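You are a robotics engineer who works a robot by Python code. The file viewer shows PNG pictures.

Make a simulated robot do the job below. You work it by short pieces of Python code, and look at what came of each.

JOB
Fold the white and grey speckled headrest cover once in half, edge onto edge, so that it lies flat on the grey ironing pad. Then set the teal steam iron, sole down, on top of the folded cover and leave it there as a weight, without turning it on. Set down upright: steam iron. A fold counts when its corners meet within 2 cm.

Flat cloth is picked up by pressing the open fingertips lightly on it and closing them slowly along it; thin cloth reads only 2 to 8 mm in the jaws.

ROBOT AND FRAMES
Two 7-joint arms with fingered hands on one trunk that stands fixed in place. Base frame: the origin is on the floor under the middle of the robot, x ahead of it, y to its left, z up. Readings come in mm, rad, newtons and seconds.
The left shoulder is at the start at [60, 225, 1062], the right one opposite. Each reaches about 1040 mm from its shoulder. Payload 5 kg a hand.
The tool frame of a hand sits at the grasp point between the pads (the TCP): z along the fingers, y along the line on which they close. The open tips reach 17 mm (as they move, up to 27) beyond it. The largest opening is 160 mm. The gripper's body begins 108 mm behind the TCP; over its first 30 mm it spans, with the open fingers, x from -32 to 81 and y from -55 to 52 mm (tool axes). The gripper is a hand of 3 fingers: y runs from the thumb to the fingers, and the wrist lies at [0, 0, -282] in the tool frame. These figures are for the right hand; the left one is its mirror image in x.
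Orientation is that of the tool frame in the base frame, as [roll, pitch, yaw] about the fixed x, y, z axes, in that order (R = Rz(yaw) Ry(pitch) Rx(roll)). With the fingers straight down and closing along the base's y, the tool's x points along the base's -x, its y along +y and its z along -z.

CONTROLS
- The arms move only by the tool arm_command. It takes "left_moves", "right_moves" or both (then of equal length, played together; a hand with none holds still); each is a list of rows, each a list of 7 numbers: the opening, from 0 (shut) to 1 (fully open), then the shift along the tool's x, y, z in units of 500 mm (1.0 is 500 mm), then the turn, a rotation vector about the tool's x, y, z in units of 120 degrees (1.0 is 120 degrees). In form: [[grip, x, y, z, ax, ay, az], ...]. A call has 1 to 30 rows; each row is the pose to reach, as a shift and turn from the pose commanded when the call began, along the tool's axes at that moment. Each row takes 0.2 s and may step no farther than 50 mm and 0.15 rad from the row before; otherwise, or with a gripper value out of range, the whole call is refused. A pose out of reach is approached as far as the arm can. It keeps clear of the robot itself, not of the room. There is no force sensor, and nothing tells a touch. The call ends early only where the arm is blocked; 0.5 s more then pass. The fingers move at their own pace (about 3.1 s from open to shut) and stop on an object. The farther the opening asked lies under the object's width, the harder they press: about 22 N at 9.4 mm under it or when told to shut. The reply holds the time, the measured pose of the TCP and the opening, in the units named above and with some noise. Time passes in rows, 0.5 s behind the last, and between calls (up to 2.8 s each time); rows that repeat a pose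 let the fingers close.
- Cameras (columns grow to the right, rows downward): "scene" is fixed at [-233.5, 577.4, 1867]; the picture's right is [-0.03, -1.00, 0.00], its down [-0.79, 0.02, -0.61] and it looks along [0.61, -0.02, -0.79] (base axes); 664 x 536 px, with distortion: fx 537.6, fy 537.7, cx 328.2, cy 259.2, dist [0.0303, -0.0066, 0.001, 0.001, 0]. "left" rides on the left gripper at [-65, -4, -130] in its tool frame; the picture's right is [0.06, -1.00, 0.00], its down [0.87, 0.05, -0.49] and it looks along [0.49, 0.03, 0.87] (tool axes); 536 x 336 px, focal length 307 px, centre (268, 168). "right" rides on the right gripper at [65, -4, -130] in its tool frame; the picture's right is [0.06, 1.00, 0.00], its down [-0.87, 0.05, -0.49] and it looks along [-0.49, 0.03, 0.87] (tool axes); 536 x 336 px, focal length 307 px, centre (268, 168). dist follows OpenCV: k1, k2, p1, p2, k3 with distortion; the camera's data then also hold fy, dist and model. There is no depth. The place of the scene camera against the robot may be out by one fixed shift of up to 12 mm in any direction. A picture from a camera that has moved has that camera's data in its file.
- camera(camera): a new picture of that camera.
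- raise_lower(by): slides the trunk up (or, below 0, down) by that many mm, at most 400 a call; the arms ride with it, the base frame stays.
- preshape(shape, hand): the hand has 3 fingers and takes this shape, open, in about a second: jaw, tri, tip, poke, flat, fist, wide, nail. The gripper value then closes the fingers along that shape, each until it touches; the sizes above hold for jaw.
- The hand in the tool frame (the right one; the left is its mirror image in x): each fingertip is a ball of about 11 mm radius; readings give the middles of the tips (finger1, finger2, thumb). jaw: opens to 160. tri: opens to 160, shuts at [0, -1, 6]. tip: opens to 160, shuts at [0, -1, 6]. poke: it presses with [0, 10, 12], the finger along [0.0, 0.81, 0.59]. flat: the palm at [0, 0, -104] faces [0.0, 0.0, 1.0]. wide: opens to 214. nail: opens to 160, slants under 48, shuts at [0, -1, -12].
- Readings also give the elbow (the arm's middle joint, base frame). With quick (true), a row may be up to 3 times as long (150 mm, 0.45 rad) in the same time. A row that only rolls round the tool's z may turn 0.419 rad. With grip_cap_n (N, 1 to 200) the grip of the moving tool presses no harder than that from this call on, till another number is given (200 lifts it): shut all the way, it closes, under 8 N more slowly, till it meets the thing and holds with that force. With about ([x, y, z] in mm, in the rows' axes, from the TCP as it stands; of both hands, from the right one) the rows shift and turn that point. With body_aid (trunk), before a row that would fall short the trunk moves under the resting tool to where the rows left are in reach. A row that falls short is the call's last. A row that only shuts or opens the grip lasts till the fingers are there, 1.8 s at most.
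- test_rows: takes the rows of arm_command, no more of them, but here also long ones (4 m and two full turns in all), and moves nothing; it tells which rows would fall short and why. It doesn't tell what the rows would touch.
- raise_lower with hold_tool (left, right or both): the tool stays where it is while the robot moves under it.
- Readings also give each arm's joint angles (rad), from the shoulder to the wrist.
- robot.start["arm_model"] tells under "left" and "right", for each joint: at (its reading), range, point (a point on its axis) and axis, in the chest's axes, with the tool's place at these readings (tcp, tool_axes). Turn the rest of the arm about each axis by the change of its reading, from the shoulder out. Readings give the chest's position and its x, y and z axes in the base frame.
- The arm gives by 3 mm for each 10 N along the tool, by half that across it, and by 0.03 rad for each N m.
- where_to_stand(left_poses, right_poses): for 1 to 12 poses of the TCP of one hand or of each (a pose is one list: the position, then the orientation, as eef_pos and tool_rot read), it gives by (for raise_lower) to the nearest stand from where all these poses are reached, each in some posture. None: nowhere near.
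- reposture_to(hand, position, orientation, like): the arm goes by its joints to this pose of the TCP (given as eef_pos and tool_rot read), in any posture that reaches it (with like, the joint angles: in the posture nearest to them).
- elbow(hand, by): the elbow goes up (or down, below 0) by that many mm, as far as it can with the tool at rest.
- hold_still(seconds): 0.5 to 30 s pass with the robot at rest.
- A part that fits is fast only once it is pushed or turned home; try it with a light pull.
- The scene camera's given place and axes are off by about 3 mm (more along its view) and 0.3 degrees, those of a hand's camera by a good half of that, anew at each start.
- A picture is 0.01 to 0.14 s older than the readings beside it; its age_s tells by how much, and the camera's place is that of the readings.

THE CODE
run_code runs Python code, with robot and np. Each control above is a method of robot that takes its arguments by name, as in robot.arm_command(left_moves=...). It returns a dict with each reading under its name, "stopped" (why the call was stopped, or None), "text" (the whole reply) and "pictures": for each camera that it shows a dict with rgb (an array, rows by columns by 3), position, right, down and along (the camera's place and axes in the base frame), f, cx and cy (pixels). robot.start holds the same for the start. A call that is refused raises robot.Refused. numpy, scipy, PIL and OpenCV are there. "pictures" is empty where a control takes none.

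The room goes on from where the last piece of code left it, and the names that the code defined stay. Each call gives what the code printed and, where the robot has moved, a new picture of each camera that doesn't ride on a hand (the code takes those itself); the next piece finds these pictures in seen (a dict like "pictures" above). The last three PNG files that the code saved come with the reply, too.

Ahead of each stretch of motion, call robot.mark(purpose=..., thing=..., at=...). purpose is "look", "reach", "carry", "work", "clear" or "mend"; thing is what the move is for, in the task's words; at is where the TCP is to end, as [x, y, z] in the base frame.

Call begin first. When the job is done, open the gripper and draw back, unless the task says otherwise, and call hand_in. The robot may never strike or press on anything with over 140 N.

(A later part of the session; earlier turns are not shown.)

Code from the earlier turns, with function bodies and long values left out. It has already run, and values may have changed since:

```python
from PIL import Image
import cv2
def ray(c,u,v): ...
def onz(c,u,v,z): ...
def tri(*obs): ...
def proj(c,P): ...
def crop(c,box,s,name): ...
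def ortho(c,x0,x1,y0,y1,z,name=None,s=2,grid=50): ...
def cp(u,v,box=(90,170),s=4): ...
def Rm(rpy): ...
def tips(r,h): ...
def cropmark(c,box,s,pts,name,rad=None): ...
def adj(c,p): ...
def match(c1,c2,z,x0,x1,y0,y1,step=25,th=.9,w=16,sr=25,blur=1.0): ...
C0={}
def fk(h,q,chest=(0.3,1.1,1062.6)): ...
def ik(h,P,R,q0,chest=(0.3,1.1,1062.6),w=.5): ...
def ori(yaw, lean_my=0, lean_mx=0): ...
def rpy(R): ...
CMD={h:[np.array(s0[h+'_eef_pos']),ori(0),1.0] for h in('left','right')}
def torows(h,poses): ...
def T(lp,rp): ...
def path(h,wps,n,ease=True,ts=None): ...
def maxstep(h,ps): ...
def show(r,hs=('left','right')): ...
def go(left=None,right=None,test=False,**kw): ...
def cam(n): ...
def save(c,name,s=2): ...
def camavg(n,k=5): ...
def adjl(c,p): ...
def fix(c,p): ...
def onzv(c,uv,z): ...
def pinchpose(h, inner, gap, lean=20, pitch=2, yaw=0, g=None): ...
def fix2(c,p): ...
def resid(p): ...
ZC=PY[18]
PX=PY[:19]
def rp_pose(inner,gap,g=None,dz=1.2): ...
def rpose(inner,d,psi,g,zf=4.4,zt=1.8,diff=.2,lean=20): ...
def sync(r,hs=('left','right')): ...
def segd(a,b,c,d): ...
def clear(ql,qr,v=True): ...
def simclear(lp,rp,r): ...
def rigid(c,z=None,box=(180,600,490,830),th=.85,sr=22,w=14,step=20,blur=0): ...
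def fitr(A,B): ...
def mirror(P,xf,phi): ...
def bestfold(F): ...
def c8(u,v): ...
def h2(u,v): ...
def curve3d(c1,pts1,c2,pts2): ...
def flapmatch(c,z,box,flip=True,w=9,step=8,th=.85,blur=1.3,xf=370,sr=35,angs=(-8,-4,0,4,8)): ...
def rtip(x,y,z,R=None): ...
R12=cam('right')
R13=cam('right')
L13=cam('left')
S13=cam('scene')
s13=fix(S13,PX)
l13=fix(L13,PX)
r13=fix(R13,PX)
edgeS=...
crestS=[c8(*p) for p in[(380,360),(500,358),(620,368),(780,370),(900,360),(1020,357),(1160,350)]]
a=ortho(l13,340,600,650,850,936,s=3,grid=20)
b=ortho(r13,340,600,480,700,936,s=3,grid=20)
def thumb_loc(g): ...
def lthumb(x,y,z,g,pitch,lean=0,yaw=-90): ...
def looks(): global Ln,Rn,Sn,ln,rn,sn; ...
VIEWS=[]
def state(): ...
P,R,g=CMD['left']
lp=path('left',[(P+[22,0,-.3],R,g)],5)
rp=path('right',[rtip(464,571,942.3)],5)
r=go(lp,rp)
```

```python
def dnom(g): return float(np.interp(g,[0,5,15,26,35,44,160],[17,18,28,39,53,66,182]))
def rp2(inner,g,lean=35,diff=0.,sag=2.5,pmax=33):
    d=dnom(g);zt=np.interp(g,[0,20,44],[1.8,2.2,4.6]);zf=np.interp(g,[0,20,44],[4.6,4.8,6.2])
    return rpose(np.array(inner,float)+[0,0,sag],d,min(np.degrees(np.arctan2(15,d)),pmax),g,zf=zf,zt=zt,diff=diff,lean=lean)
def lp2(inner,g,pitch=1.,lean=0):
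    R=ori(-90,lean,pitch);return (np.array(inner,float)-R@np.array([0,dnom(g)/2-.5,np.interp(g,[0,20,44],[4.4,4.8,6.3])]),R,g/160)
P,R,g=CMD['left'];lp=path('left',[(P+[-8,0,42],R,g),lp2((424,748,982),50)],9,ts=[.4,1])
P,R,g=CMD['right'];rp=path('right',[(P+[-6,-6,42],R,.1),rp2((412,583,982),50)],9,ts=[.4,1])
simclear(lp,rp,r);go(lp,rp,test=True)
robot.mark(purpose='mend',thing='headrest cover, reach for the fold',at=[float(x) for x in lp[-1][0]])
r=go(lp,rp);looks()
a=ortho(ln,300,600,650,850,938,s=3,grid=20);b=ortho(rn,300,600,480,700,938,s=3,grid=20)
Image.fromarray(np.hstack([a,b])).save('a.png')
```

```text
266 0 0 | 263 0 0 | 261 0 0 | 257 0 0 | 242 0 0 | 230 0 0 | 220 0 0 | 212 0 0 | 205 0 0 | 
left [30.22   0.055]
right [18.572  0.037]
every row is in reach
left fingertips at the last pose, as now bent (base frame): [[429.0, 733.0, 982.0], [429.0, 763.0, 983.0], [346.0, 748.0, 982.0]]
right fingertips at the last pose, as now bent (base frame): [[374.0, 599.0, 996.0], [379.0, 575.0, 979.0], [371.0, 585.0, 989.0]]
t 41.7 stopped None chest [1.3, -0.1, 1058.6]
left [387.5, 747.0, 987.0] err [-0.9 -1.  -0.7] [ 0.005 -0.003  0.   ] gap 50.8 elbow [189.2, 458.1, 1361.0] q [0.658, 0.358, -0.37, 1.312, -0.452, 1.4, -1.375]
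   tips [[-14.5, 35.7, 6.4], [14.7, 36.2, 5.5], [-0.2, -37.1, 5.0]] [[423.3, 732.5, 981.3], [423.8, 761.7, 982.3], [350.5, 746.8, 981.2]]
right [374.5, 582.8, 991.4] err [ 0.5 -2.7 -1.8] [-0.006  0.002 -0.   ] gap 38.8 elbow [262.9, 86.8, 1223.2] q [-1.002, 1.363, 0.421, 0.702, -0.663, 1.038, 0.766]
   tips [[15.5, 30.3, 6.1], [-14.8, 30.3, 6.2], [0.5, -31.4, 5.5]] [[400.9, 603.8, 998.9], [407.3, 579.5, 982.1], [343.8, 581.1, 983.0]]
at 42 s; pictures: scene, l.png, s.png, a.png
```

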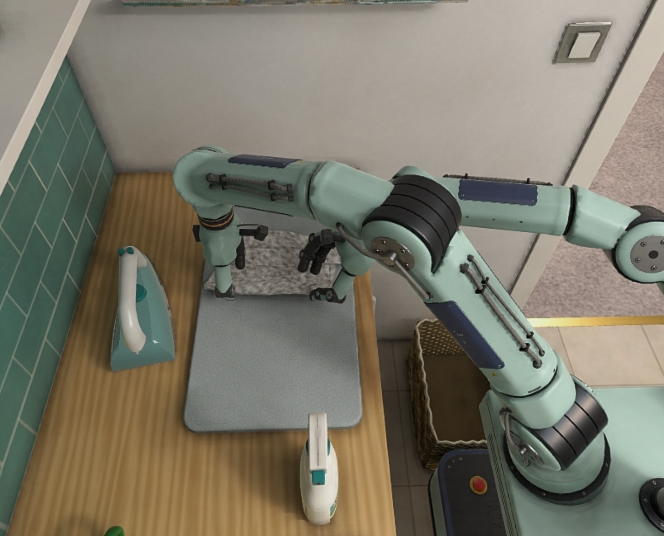

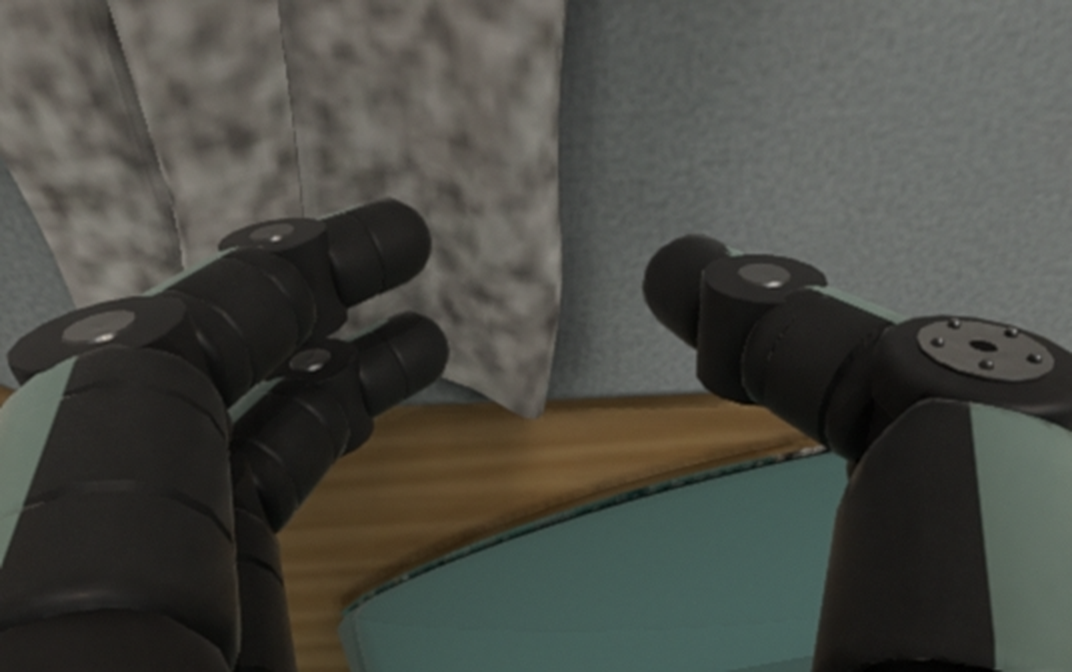

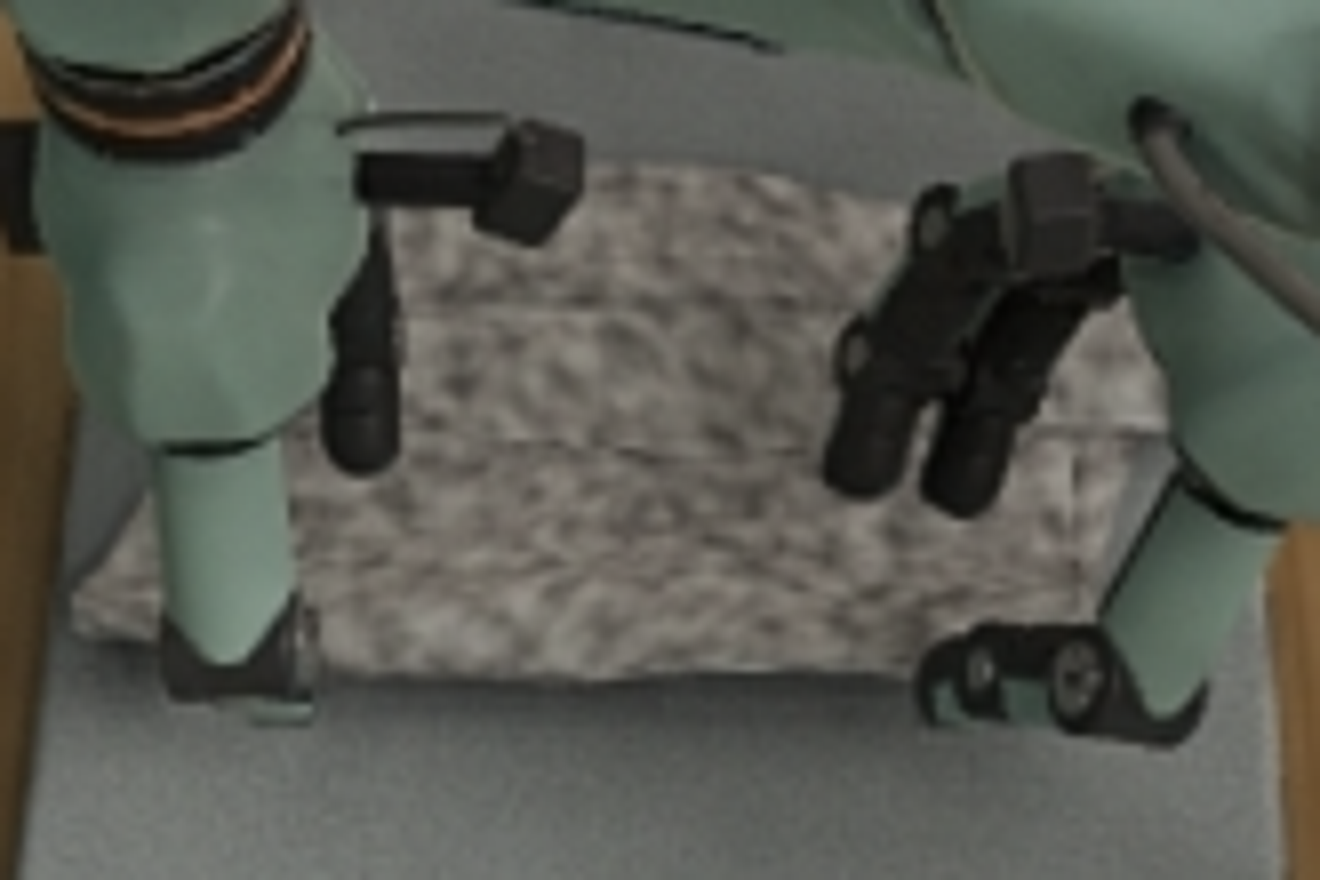

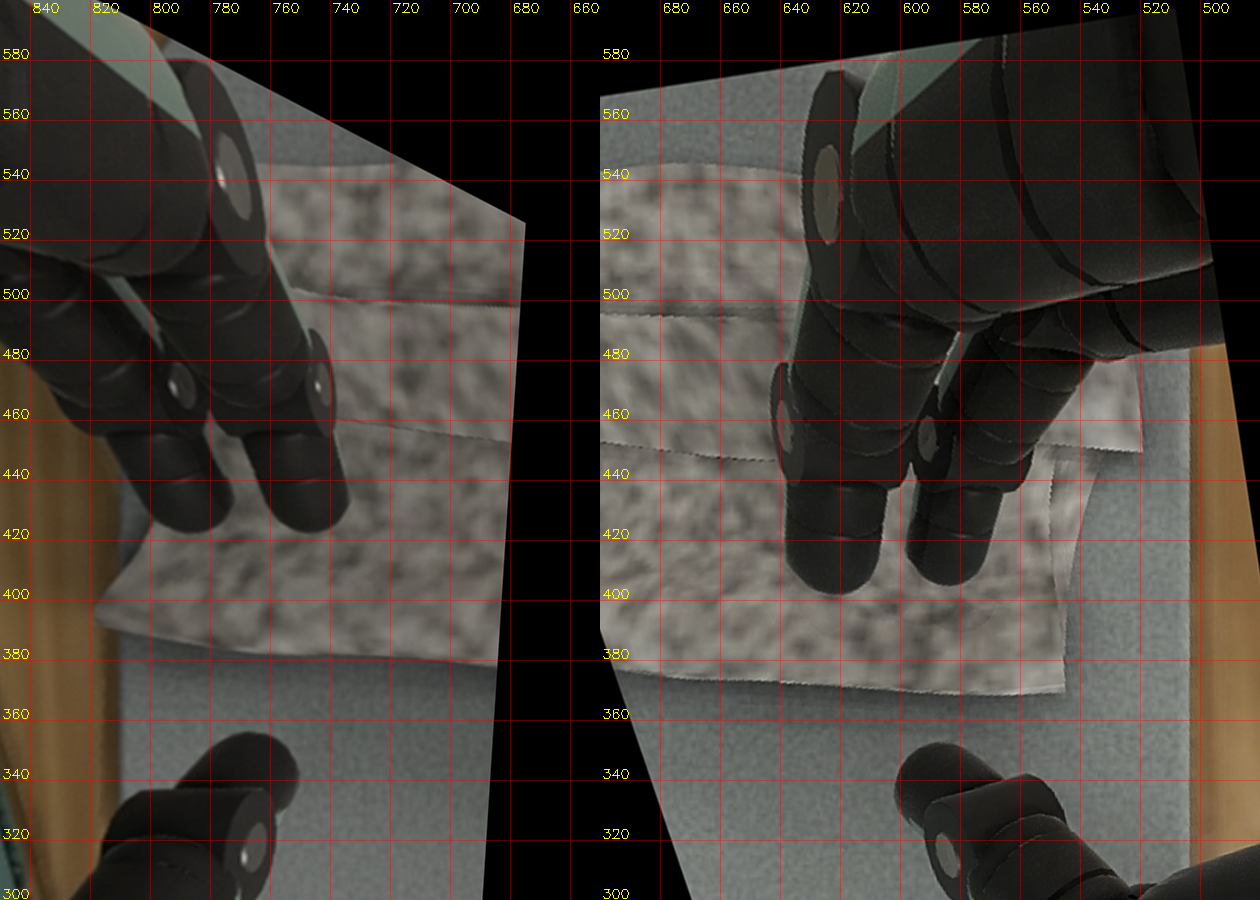

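```python
def gray(c): return cv2.cvtColor(c['rgb'],cv2.COLOR_RGB2GRAY).astype(np.float32)
def sweep(c1,c2,x,y,wx=6,wy=16,b1=1.5,b2=0.3,zs=np.arange(926,965,1.)):
    g1=cv2.GaussianBlur(gray(c1),(0,0),b1);g2=cv2.GaussianBlur(gray(c2),(0,0),b2)
    X,Y=np.meshgrid(np.arange(-wx,wx+1.),np.arange(-wy,wy+1.),indexing='ij');best=(-1,)
    for z in zs:
        for sl in(-.8,-.4,0,.4,.8):
            P=np.stack([x+X.ravel(),y+Y.ravel(),z+sl*X.ravel()],1);v=[]
            for c,g in((c1,g1),(c2,g2)):
                uv=proj(c,P).astype(np.float32);a=cv2.remap(g,uv[:,:1],uv[:,1:],cv2.INTER_LINEAR).reshape(X.shape);a=a-a.mean(1,keepdims=True);v.append(a.ravel()/(np.linalg.norm(a)+1e-6))
            s=v[0]@v[1]
            if s>best[0]: best=(round(float(s),2),z,sl)
    return best
Sa=fix(camavg('scene',6),PX) if False else None
ss=[cam('scene') for i in range(5)];Sa=dict(ss[0]);Sa['rgb']=np.mean([s['rgb'] for s in ss],0).astype(np.uint8);Sa=fix(Sa,PX)
rprev=fix(VIEWS[-2][2],PX)
for x in range(374,445,8): print(x,'R/S',sweep(rn,Sa,x,640),'R/R',sweep(rn,rprev,x,615,b1=1,b2=1),'L/S',sweep(ln,Sa,x+8,705),sweep(ln,Sa,x+8,718))
save(Rn,'r.png')
```

```text
374 R/S (0.77, np.float64(947.0), 0.4) R/R (0.62, np.float64(948.0), 0) L/S (0.82, np.float64(939.0), 0.8) (0.86, np.float64(940.0), 0.8)
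382 R/S (0.91, np.float64(949.0), 0) R/R (0.93, np.float64(947.0), -0.4) L/S (0.99, np.float64(946.0), 0.4) (0.97, np.float64(946.0), 0.4)
390 R/S (0.8, np.float64(948.0), -0.4) R/R (0.95, np.float64(943.0), -0.4) L/S (0.97, np.float64(946.0), -0.4) (0.85, np.float64(947.0), 0)
398 R/S (0.81, np.float64(945.0), -0.8) R/R (0.75, np.float64(939.0), -0.8) L/S (0.94, np.float64(942.0), -0.8) (0.94, np.float64(943.0), -0.8)
406 R/S (0.85, np.float64(936.0), -0.8) R/R (0.68, np.float64(937.0), -0.8) L/S (0.96, np.float64(938.0), -0.4) (0.98, np.float64(938.0), -0.4)
414 R/S (0.78, np.float64(927.0), -0.8) R/R (0.86, np.float64(931.0), 0.4) L/S (0.97, np.float64(934.0), -0.4) (0.94, np.float64(935.0), -0.4)
422 R/S (0.7, np.float64(926.0), -0.8) R/R (0.77, np.float64(937.0), 0.8) L/S (0.97, np.float64(932.0), -0.4) (0.95, np.float64(933.0), 0)
430 R/S (0.35, np.float64(959.0), -0.8) R/R (0.49, np.float64(940.0), 0) L/S (0.98, np.float64(930.0), 0) (0.98, np.float64(931.0), 0)
438 R/S (0.65, np.float64(964.0), -0.8) R/R (0.3, np.float64(952.0), -0.8) L/S (0.98, np.float64(930.0), 0) (0.94, np.float64(929.0), -0.4)
at 42 s; pictures: r.png
```

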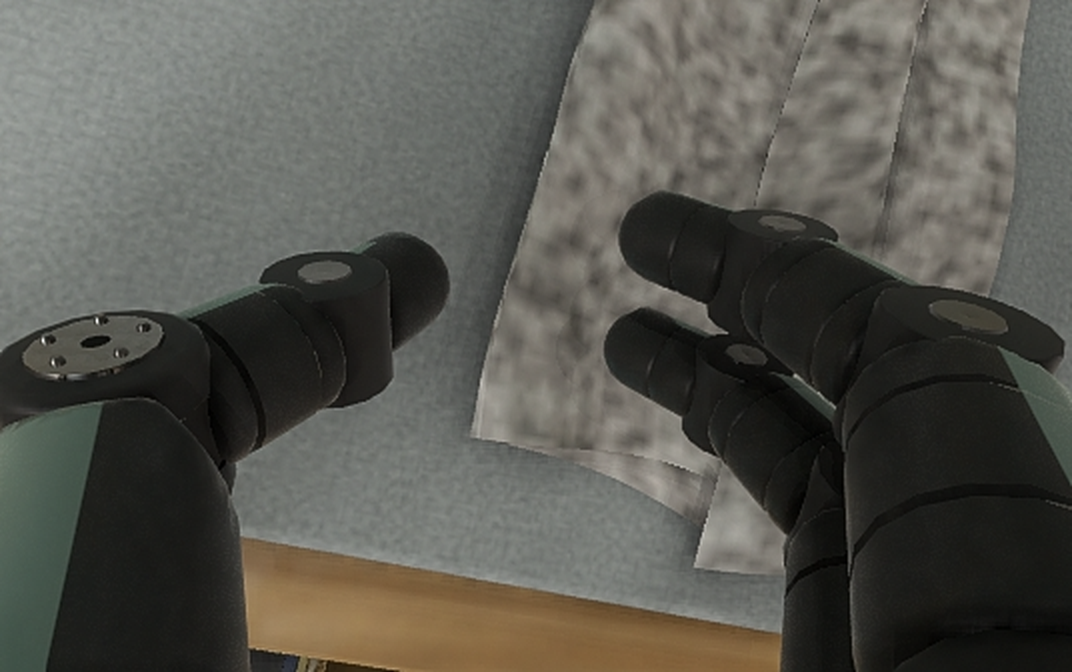

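```python
lp=path('left',[lp2((422,748,960),38),lp2((422,748,941.5),37)],6)
rp=path('right',[rp2((411,583,960),38,lean=34,diff=.8),rp2((411,583,941),37,lean=34,diff=.8)],6)
simclear(lp,rp,r)
robot.mark(purpose='mend',thing='headrest cover, pinch the fold',at=[float(x) for x in lp[-1][0]])
r=go(lp,rp);looks()
```

```text
206 0 0 | 207 0 0 | 209 0 0 | 211 0 0 | 212 0 0 | 213 0 0 | 
t 43.5 stopped None chest [0.9, -0.3, 1058.8]
left [393.7, 747.8, 949.2] err [-0.8 -0.2  2.3] [ 0.005 -0.004  0.   ] gap 37.2 elbow [199.3, 469.0, 1347.6] q [0.675, 0.401, -0.361, 1.349, -0.405, 1.3, -1.342]
   tips [[-14.6, 29.0, 6.7], [13.9, 28.3, 5.6], [-0.4, -31.1, 4.5]] [[422.8, 733.2, 943.1], [422.1, 761.7, 944.3], [362.7, 747.4, 944.0]]
right [379.9, 584.9, 953.4] err [-0.6 -1.   1.4] [-0.002  0.005  0.003] gap 36.5 elbow [269.1, 90.0, 1200.1] q [-0.99, 1.421, 0.422, 0.682, -0.663, 1.018, 0.698]
   tips [[14.5, 29.1, 6.4], [-15.0, 29.0, 7.3], [0.1, -29.5, 4.2]] [[404.1, 606.4, 960.3], [411.9, 583.3, 943.7], [351.5, 580.9, 945.5]]
at 43 s; pictures: scene, r.png, l.png, s.png
```

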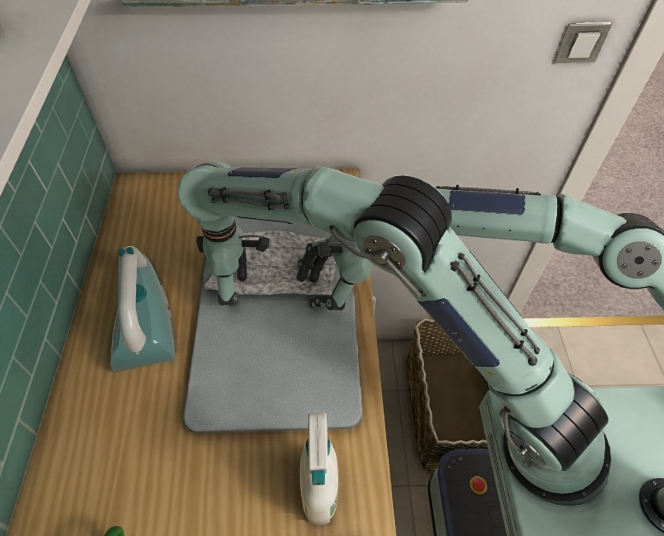

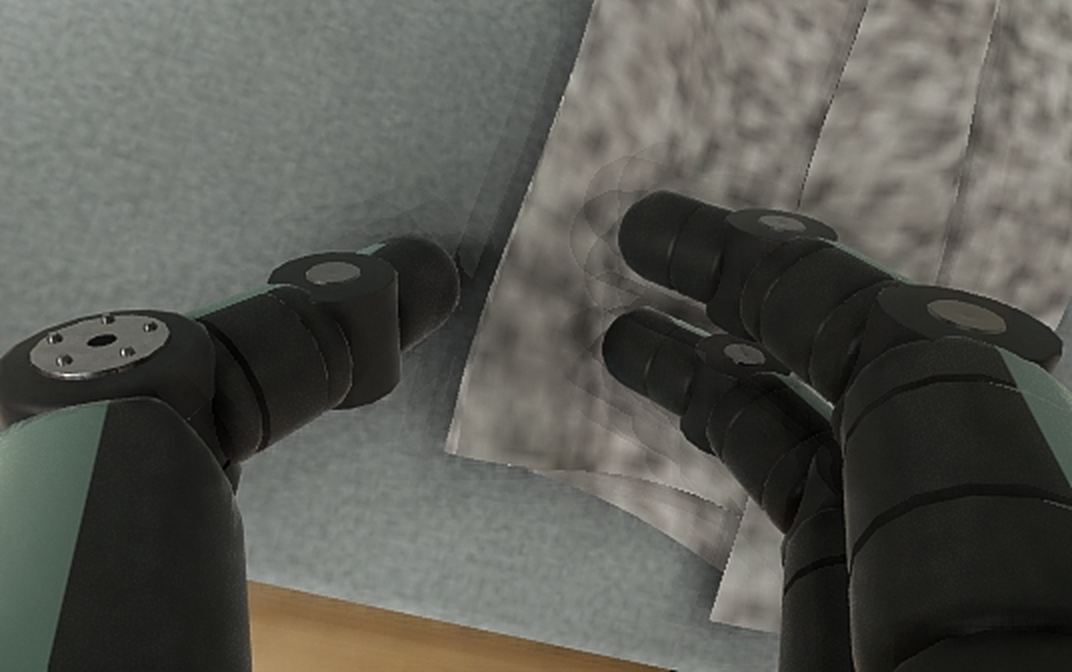

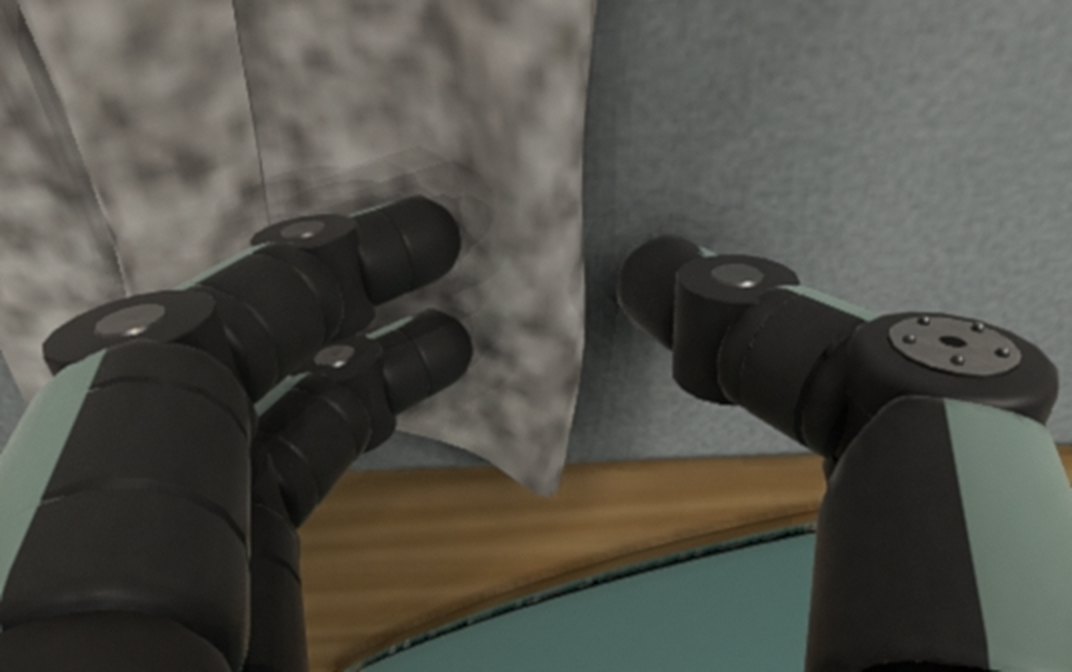

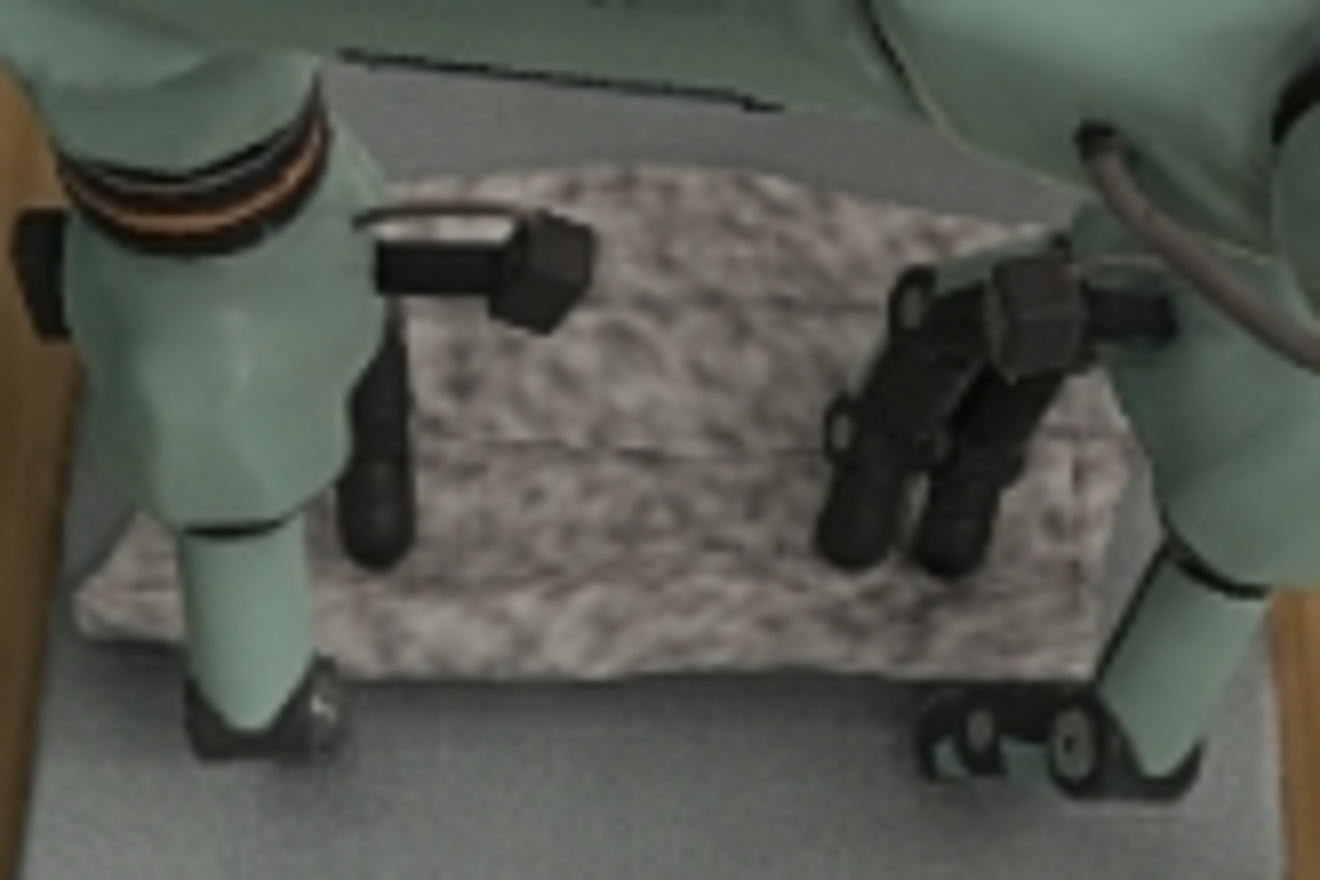

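```python
gs=[33,29,25,21,17,13,9,5,0,0,0]
fr=[0,.05,.2,.36,.52,.68,.84,1,1,1,1]
lp=[lp2((422-24*f_,748,941.5),g) for g,f_ in zip(gs,fr)]
rp=[rp2((411-23*f_,583,941.3),g,lean=34,diff=.0) for g,f_ in zip(gs,fr)]
go(lp,rp,test=True)
r=go(lp,rp,grip_cap_n=12);looks()
```

```text
left [3.01 0.  ]
right [2.672 0.068]
every row is in reach
left fingertips at the last pose, as now bent (base frame): [[418.0, 733.0, 941.0], [418.0, 763.0, 941.0], [358.0, 748.0, 941.0]]
right fingertips at the last pose, as now bent (base frame): [[385.0, 613.0, 960.0], [404.0, 593.0, 949.0], [350.0, 575.0, 931.0]]
t 46.2 stopped None chest [-0.3, -0.8, 1063.4]
left [388.1, 747.4, 947.5] err [-1.8 -0.6  1.7] [ 0.005 -0.003  0.   ] gap 10.3 elbow [198.6, 473.8, 1350.7] q [0.681, 0.401, -0.361, 1.36, -0.4, 1.288, -1.344]
   tips [[-14.5, 12.3, 3.9], [15.2, 12.4, 5.0], [-0.4, -11.0, 1.6]] [[400.5, 732.9, 943.8], [400.6, 762.6, 942.8], [377.1, 747.0, 945.7]]
right [371.5, 586.4, 949.8] err [-0.3 -0.8  0.5] [-0.005  0.005  0.002] gap 9.0 elbow [257.2, 85.7, 1232.3] q [-1.021, 1.354, 0.403, 0.873, -0.852, 0.843, 0.611]
   tips [[14.4, 13.2, 4.8], [-14.7, 12.5, 4.7], [0.6, -10.0, 2.2]] [[373.4, 605.1, 957.0], [390.9, 584.5, 946.2], [363.7, 583.5, 943.7]]
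at 47 s; pictures: scene, r.png, l.png, s.png
```

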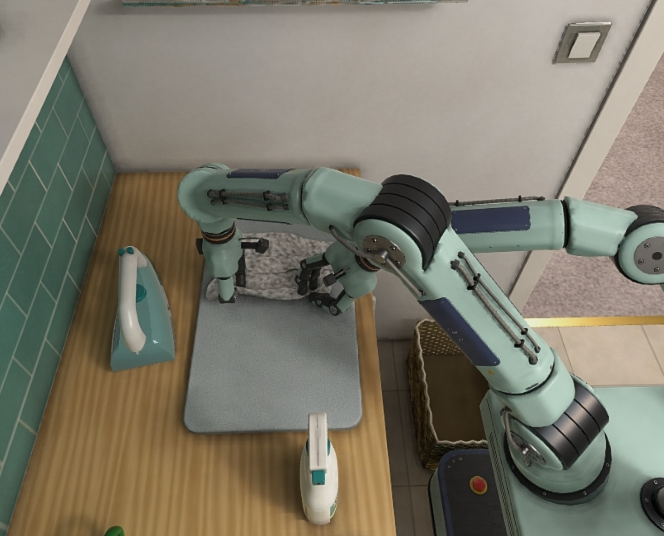

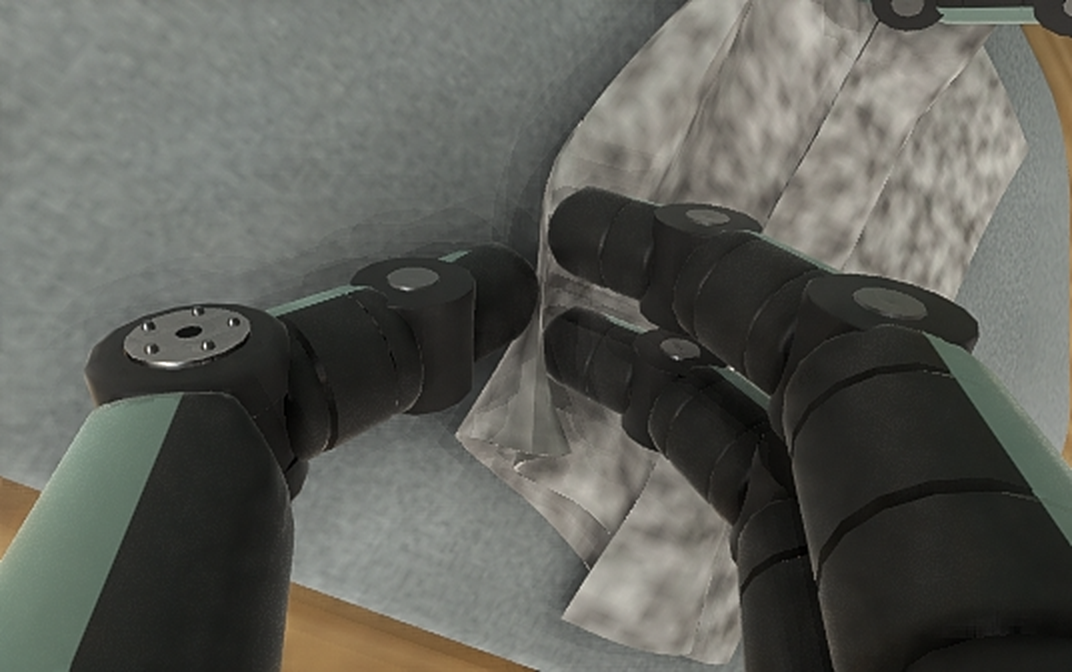

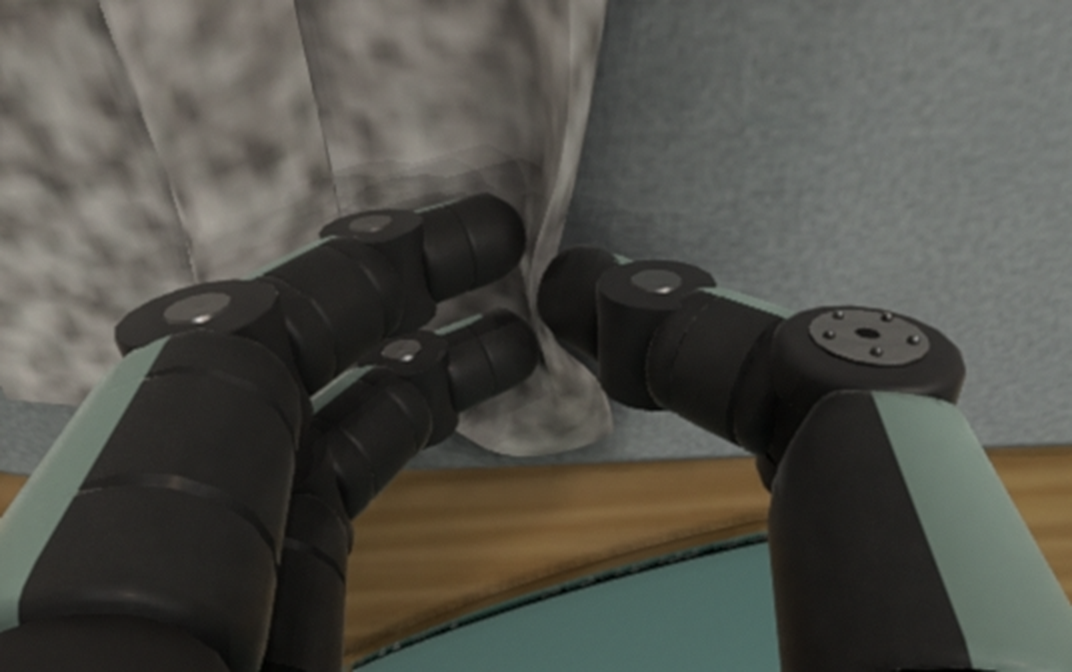

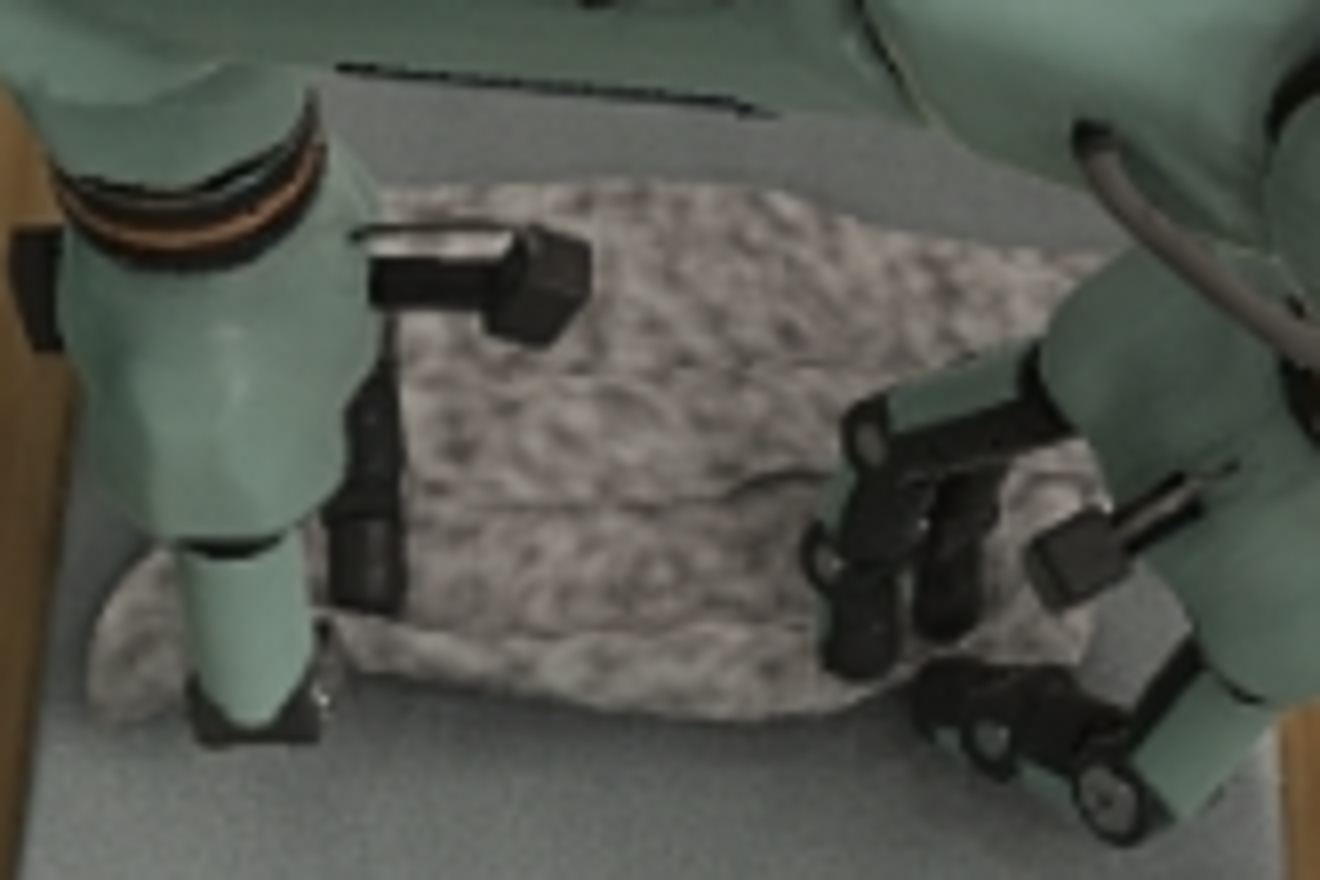

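```python
QL=np.array([389.,748,947.]);QR=np.array([372.,586.5,952.])
lp=path('left',[(QL+[3,0,16],ori(-90,0,2),0),(QL+[36,0,72],ori(-90,2,4),0)],8)
rp=path('right',[(QR+[3,0,16],ori(-62,35,3),0),(QR+[36,0,72],ori(-76,40,6),0)],8)
simclear(lp,rp,r)
robot.mark(purpose='mend',thing='headrest cover, raise the fold so the strip drops open',at=[float(x) for x in lp[-1][0]])
r=go(lp,rp);looks();crop(Sn,(180,190,380,330),6,'s.png')
```

```text
184 0 0 | 193 0 0 | 202 0 0 | 209 0 0 | 211 0 0 | 214 0 0 | 214 0 0 | 213 0 0 | 
t 49.4 stopped None chest [-0.1, 0.6, 1063.6]
left [425.4, 747.4, 1019.0] err [ 0.4 -0.6  0. ] [ 0.002 -0.002 -0.001] gap 8.0 elbow [197.0, 455.0, 1365.1] q [0.621, 0.365, -0.353, 1.234, -0.461, 1.431, -1.344]
   tips [[-14.9, 12.3, 4.0], [14.2, 11.7, 5.3], [-0.3, -8.6, 2.2]] [[438.0, 732.6, 1015.3], [437.4, 761.8, 1015.1], [417.0, 747.2, 1016.2]]
right [407.7, 586.8, 1019.0] err [-0.3  0.3 -5. ] [-0.007  0.006  0.005] gap 5.9 elbow [278.4, 65.8, 1239.5] q [-0.951, 1.325, 0.459, 0.759, -0.709, 0.915, 0.738]
   tips [[14.7, 10.9, 4.6], [-14.8, 11.2, 4.9], [0.8, -11.4, 2.6]] [[413.9, 602.8, 1026.9], [423.2, 581.0, 1009.3], [396.8, 586.9, 1014.6]]
at 51 s; pictures: scene, r.png, l.png, s.png
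```

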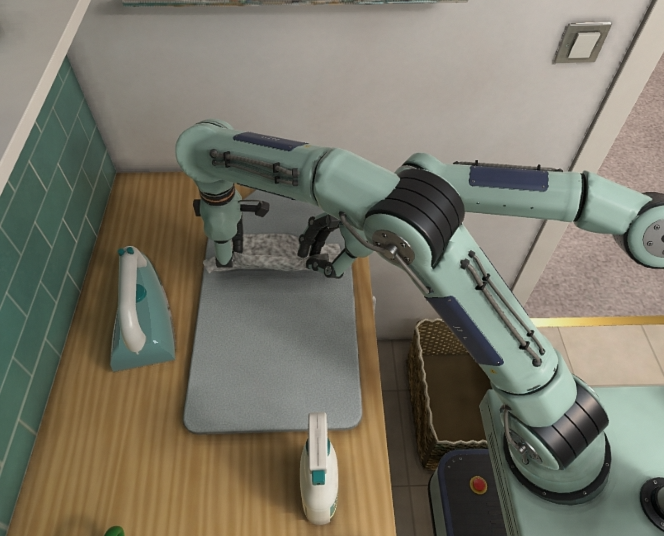

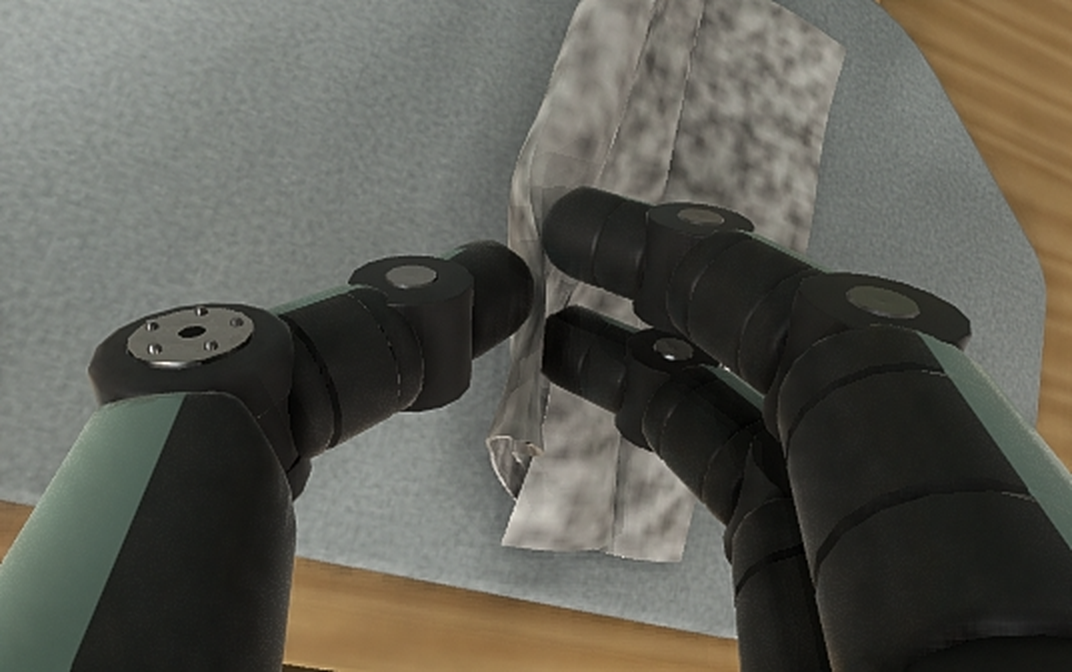

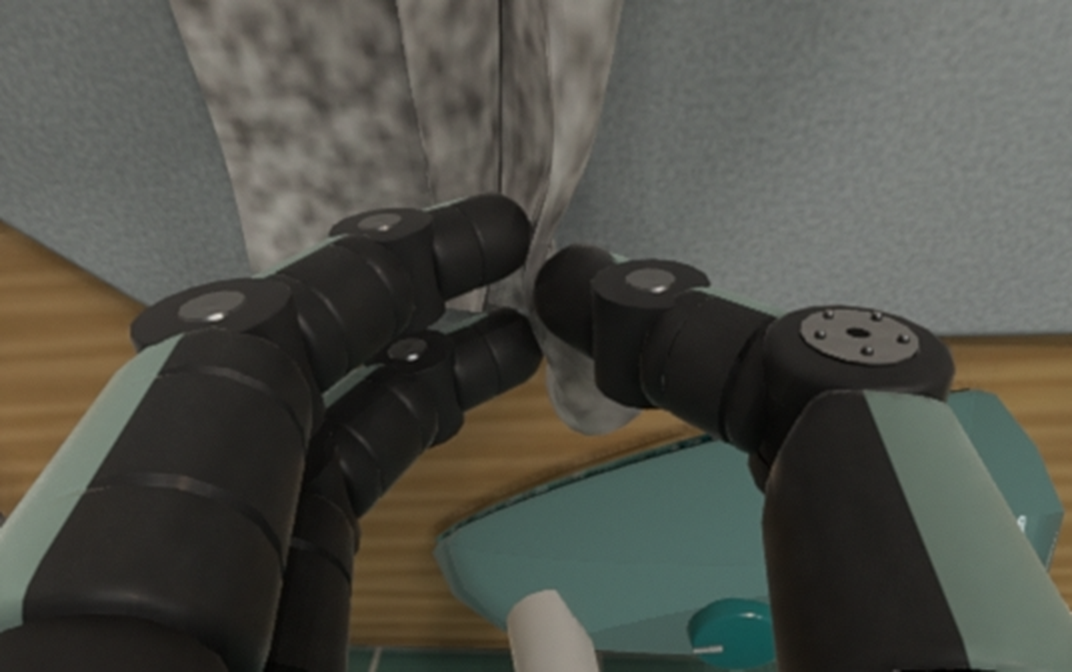

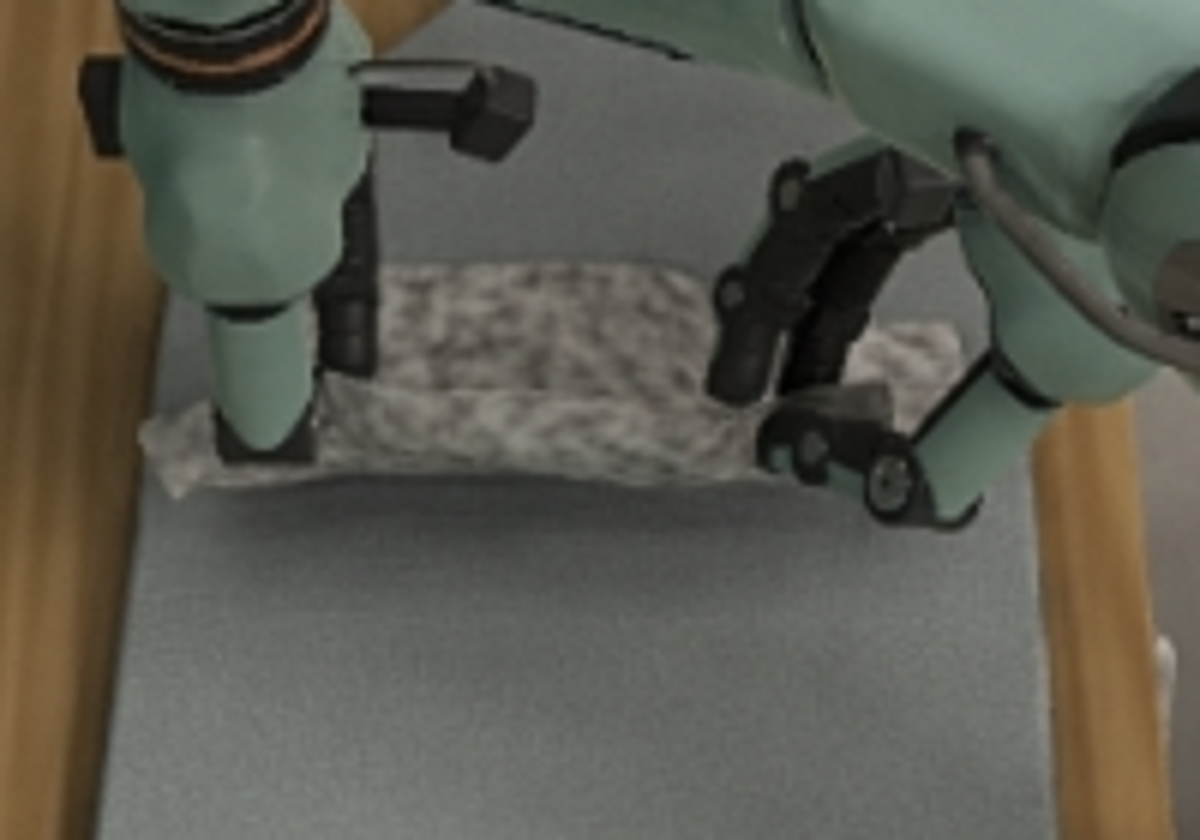

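```python
lp=path('left',[(QL+[70,0,110],ori(-90,5,5),0)],6)
rp=path('right',[(QR+[68,0,113],ori(-80,47,9),0)],6)
simclear(lp,rp,r);go(lp,rp,test=True)
robot.mark(purpose='mend',thing='headrest cover, raise the fold so the strip drops open',at=[float(x) for x in lp[-1][0]])
r=go(lp,rp);looks();crop(Sn,(180,190,380,330),6,'s.png')
```

```text
215 0 0 | 217 0 0 | 219 0 0 | 222 0 0 | 224 0 0 | 225 0 0 | 
left [10.198  0.011]
right [10.402  0.026]
every row is in reach
left fingertips at the last pose, as now bent (base frame): [[470.0, 734.0, 1051.0], [468.0, 763.0, 1055.0], [448.0, 748.0, 1053.0]]
right fingertips at the last pose, as now bent (base frame): [[447.0, 601.0, 1072.0], [455.0, 581.0, 1052.0], [430.0, 587.0, 1057.0]]
t 53.0 stopped None chest [-0.4, 0.4, 1063.6]
left [457.9, 748.4, 1058.1] err [-1.1  0.4  1.1] [-0.001  0.005  0.002] gap 3.8 elbow [211.0, 451.0, 1364.2] q [0.56, 0.384, -0.354, 1.117, -0.525, 1.51, -1.306]
   tips [[-14.6, 11.3, 6.2], [15.2, 9.6, 5.2], [-0.4, -8.5, 2.6]] [[469.8, 734.4, 1051.6], [467.8, 764.0, 1055.0], [449.6, 748.2, 1054.8]]
right [441.0, 586.9, 1061.7] err [ 1.   0.4 -3.3] [-0.011  0.001  0.001] gap 5.9 elbow [295.8, 47.2, 1251.0] q [-0.894, 1.278, 0.492, 0.799, -0.67, 0.791, 0.768]
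   tips [[15.2, 11.6, 5.5], [-14.8, 11.2, 4.9], [0.8, -11.4, 2.6]] [[448.3, 602.6, 1071.5], [456.4, 581.8, 1051.4], [430.2, 587.9, 1057.3]]
at 53 s; pictures: scene, r.png, l.png, s.png
```

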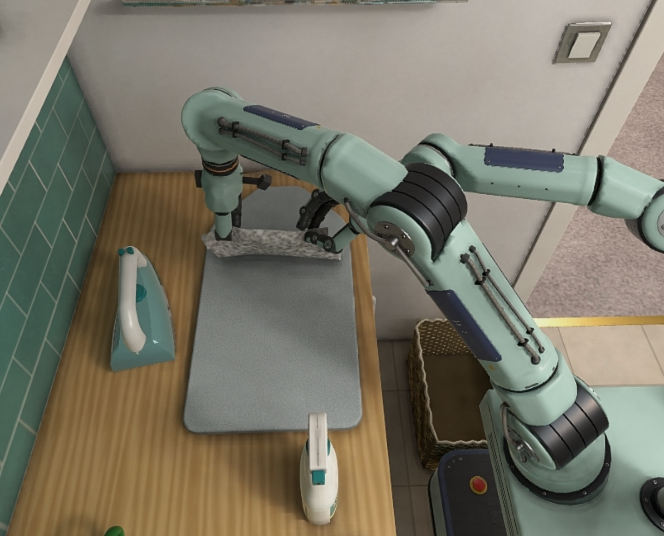

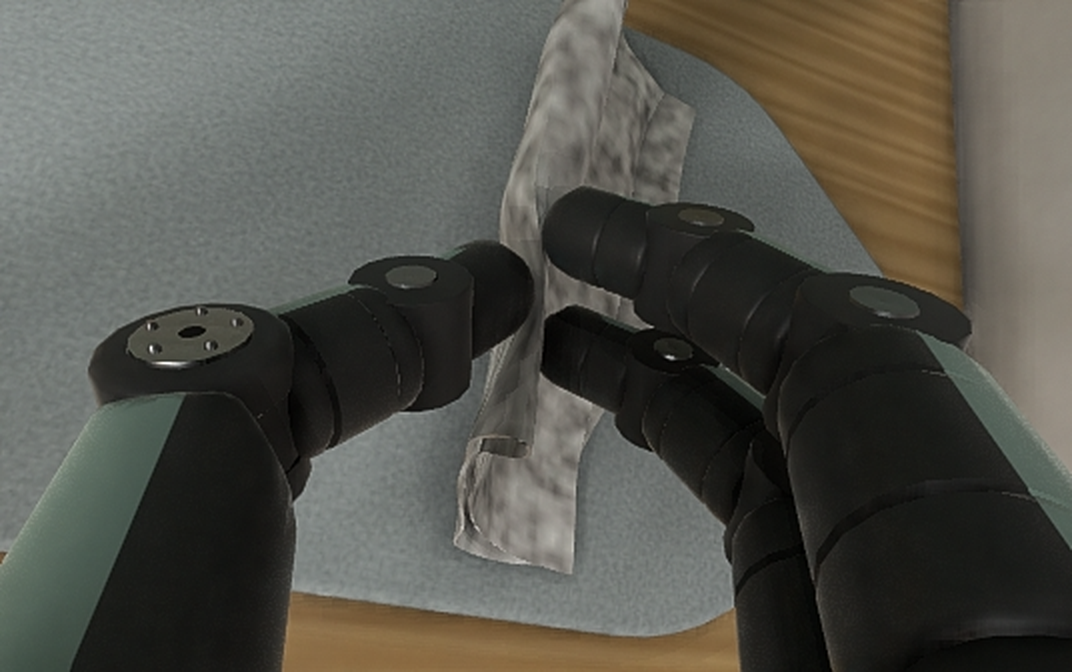

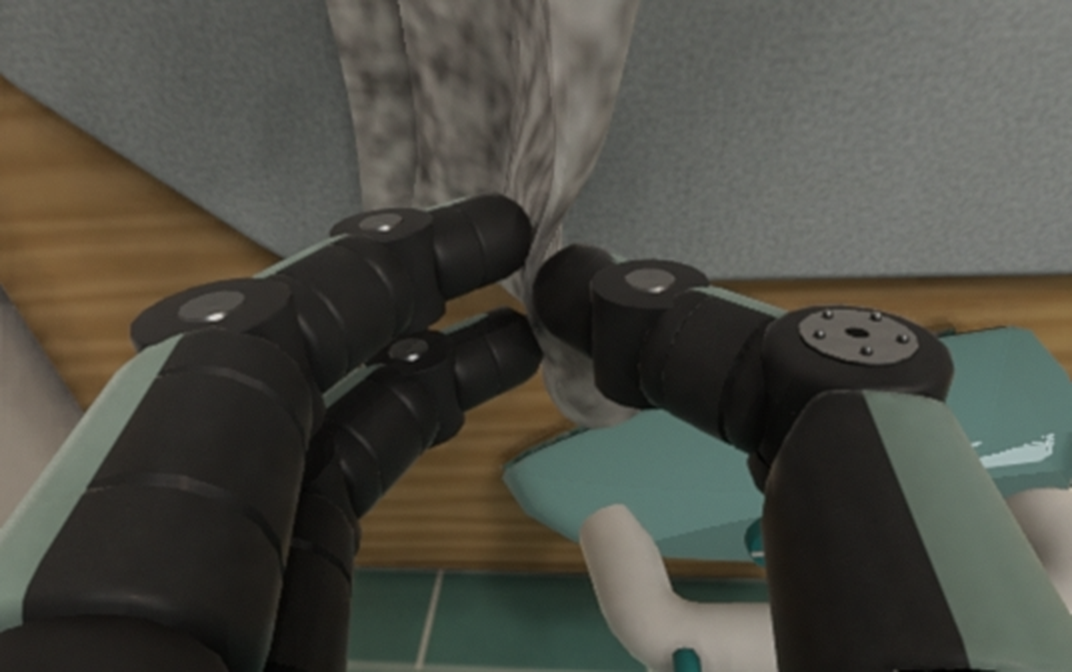

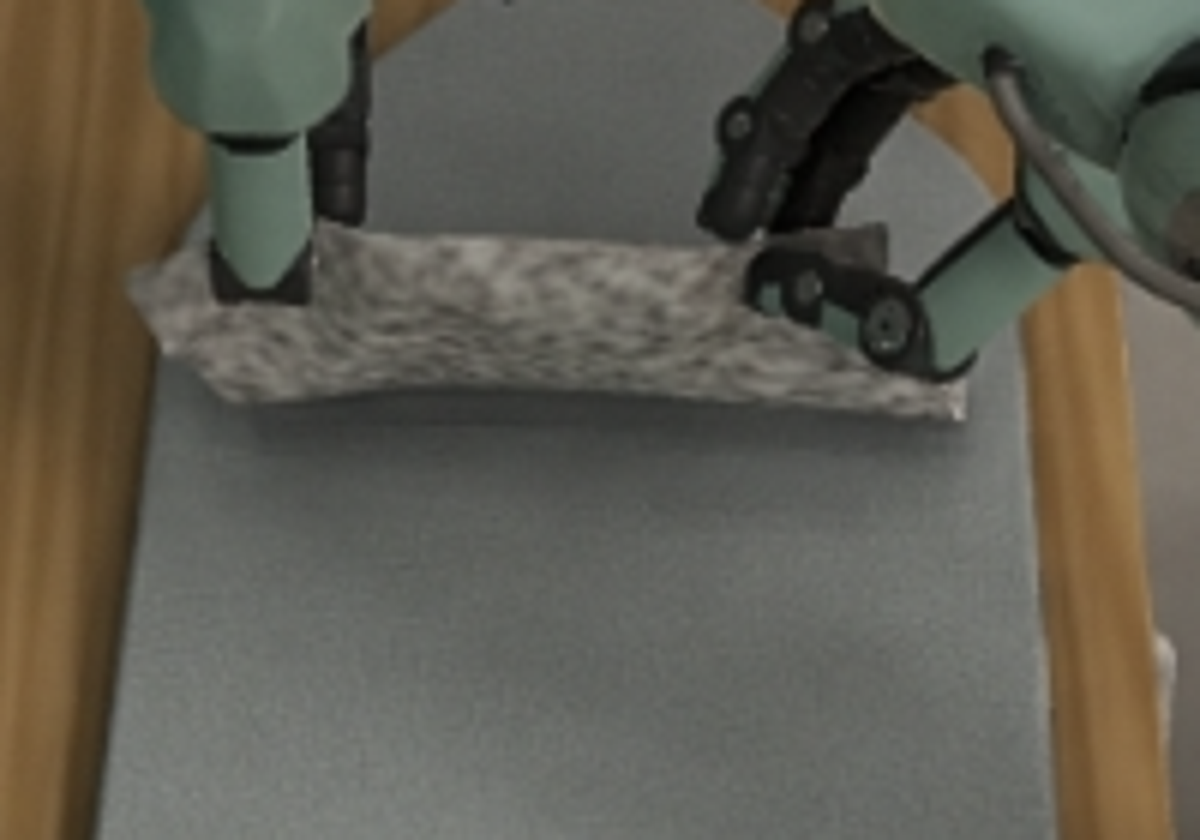

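```python
a=ortho(ln,400,600,650,850,932,s=3,grid=20);b=ortho(rn,400,600,480,820,932,s=3,grid=20)
Image.fromarray(np.hstack([a,b])).save('a.png')
crop(Rn,(200,0,380,300),4,'r.png');crop(Ln,(140,0,340,230),5,'l.png')
```

```text
at 53 s; pictures: a.png, r.png, l.png
```

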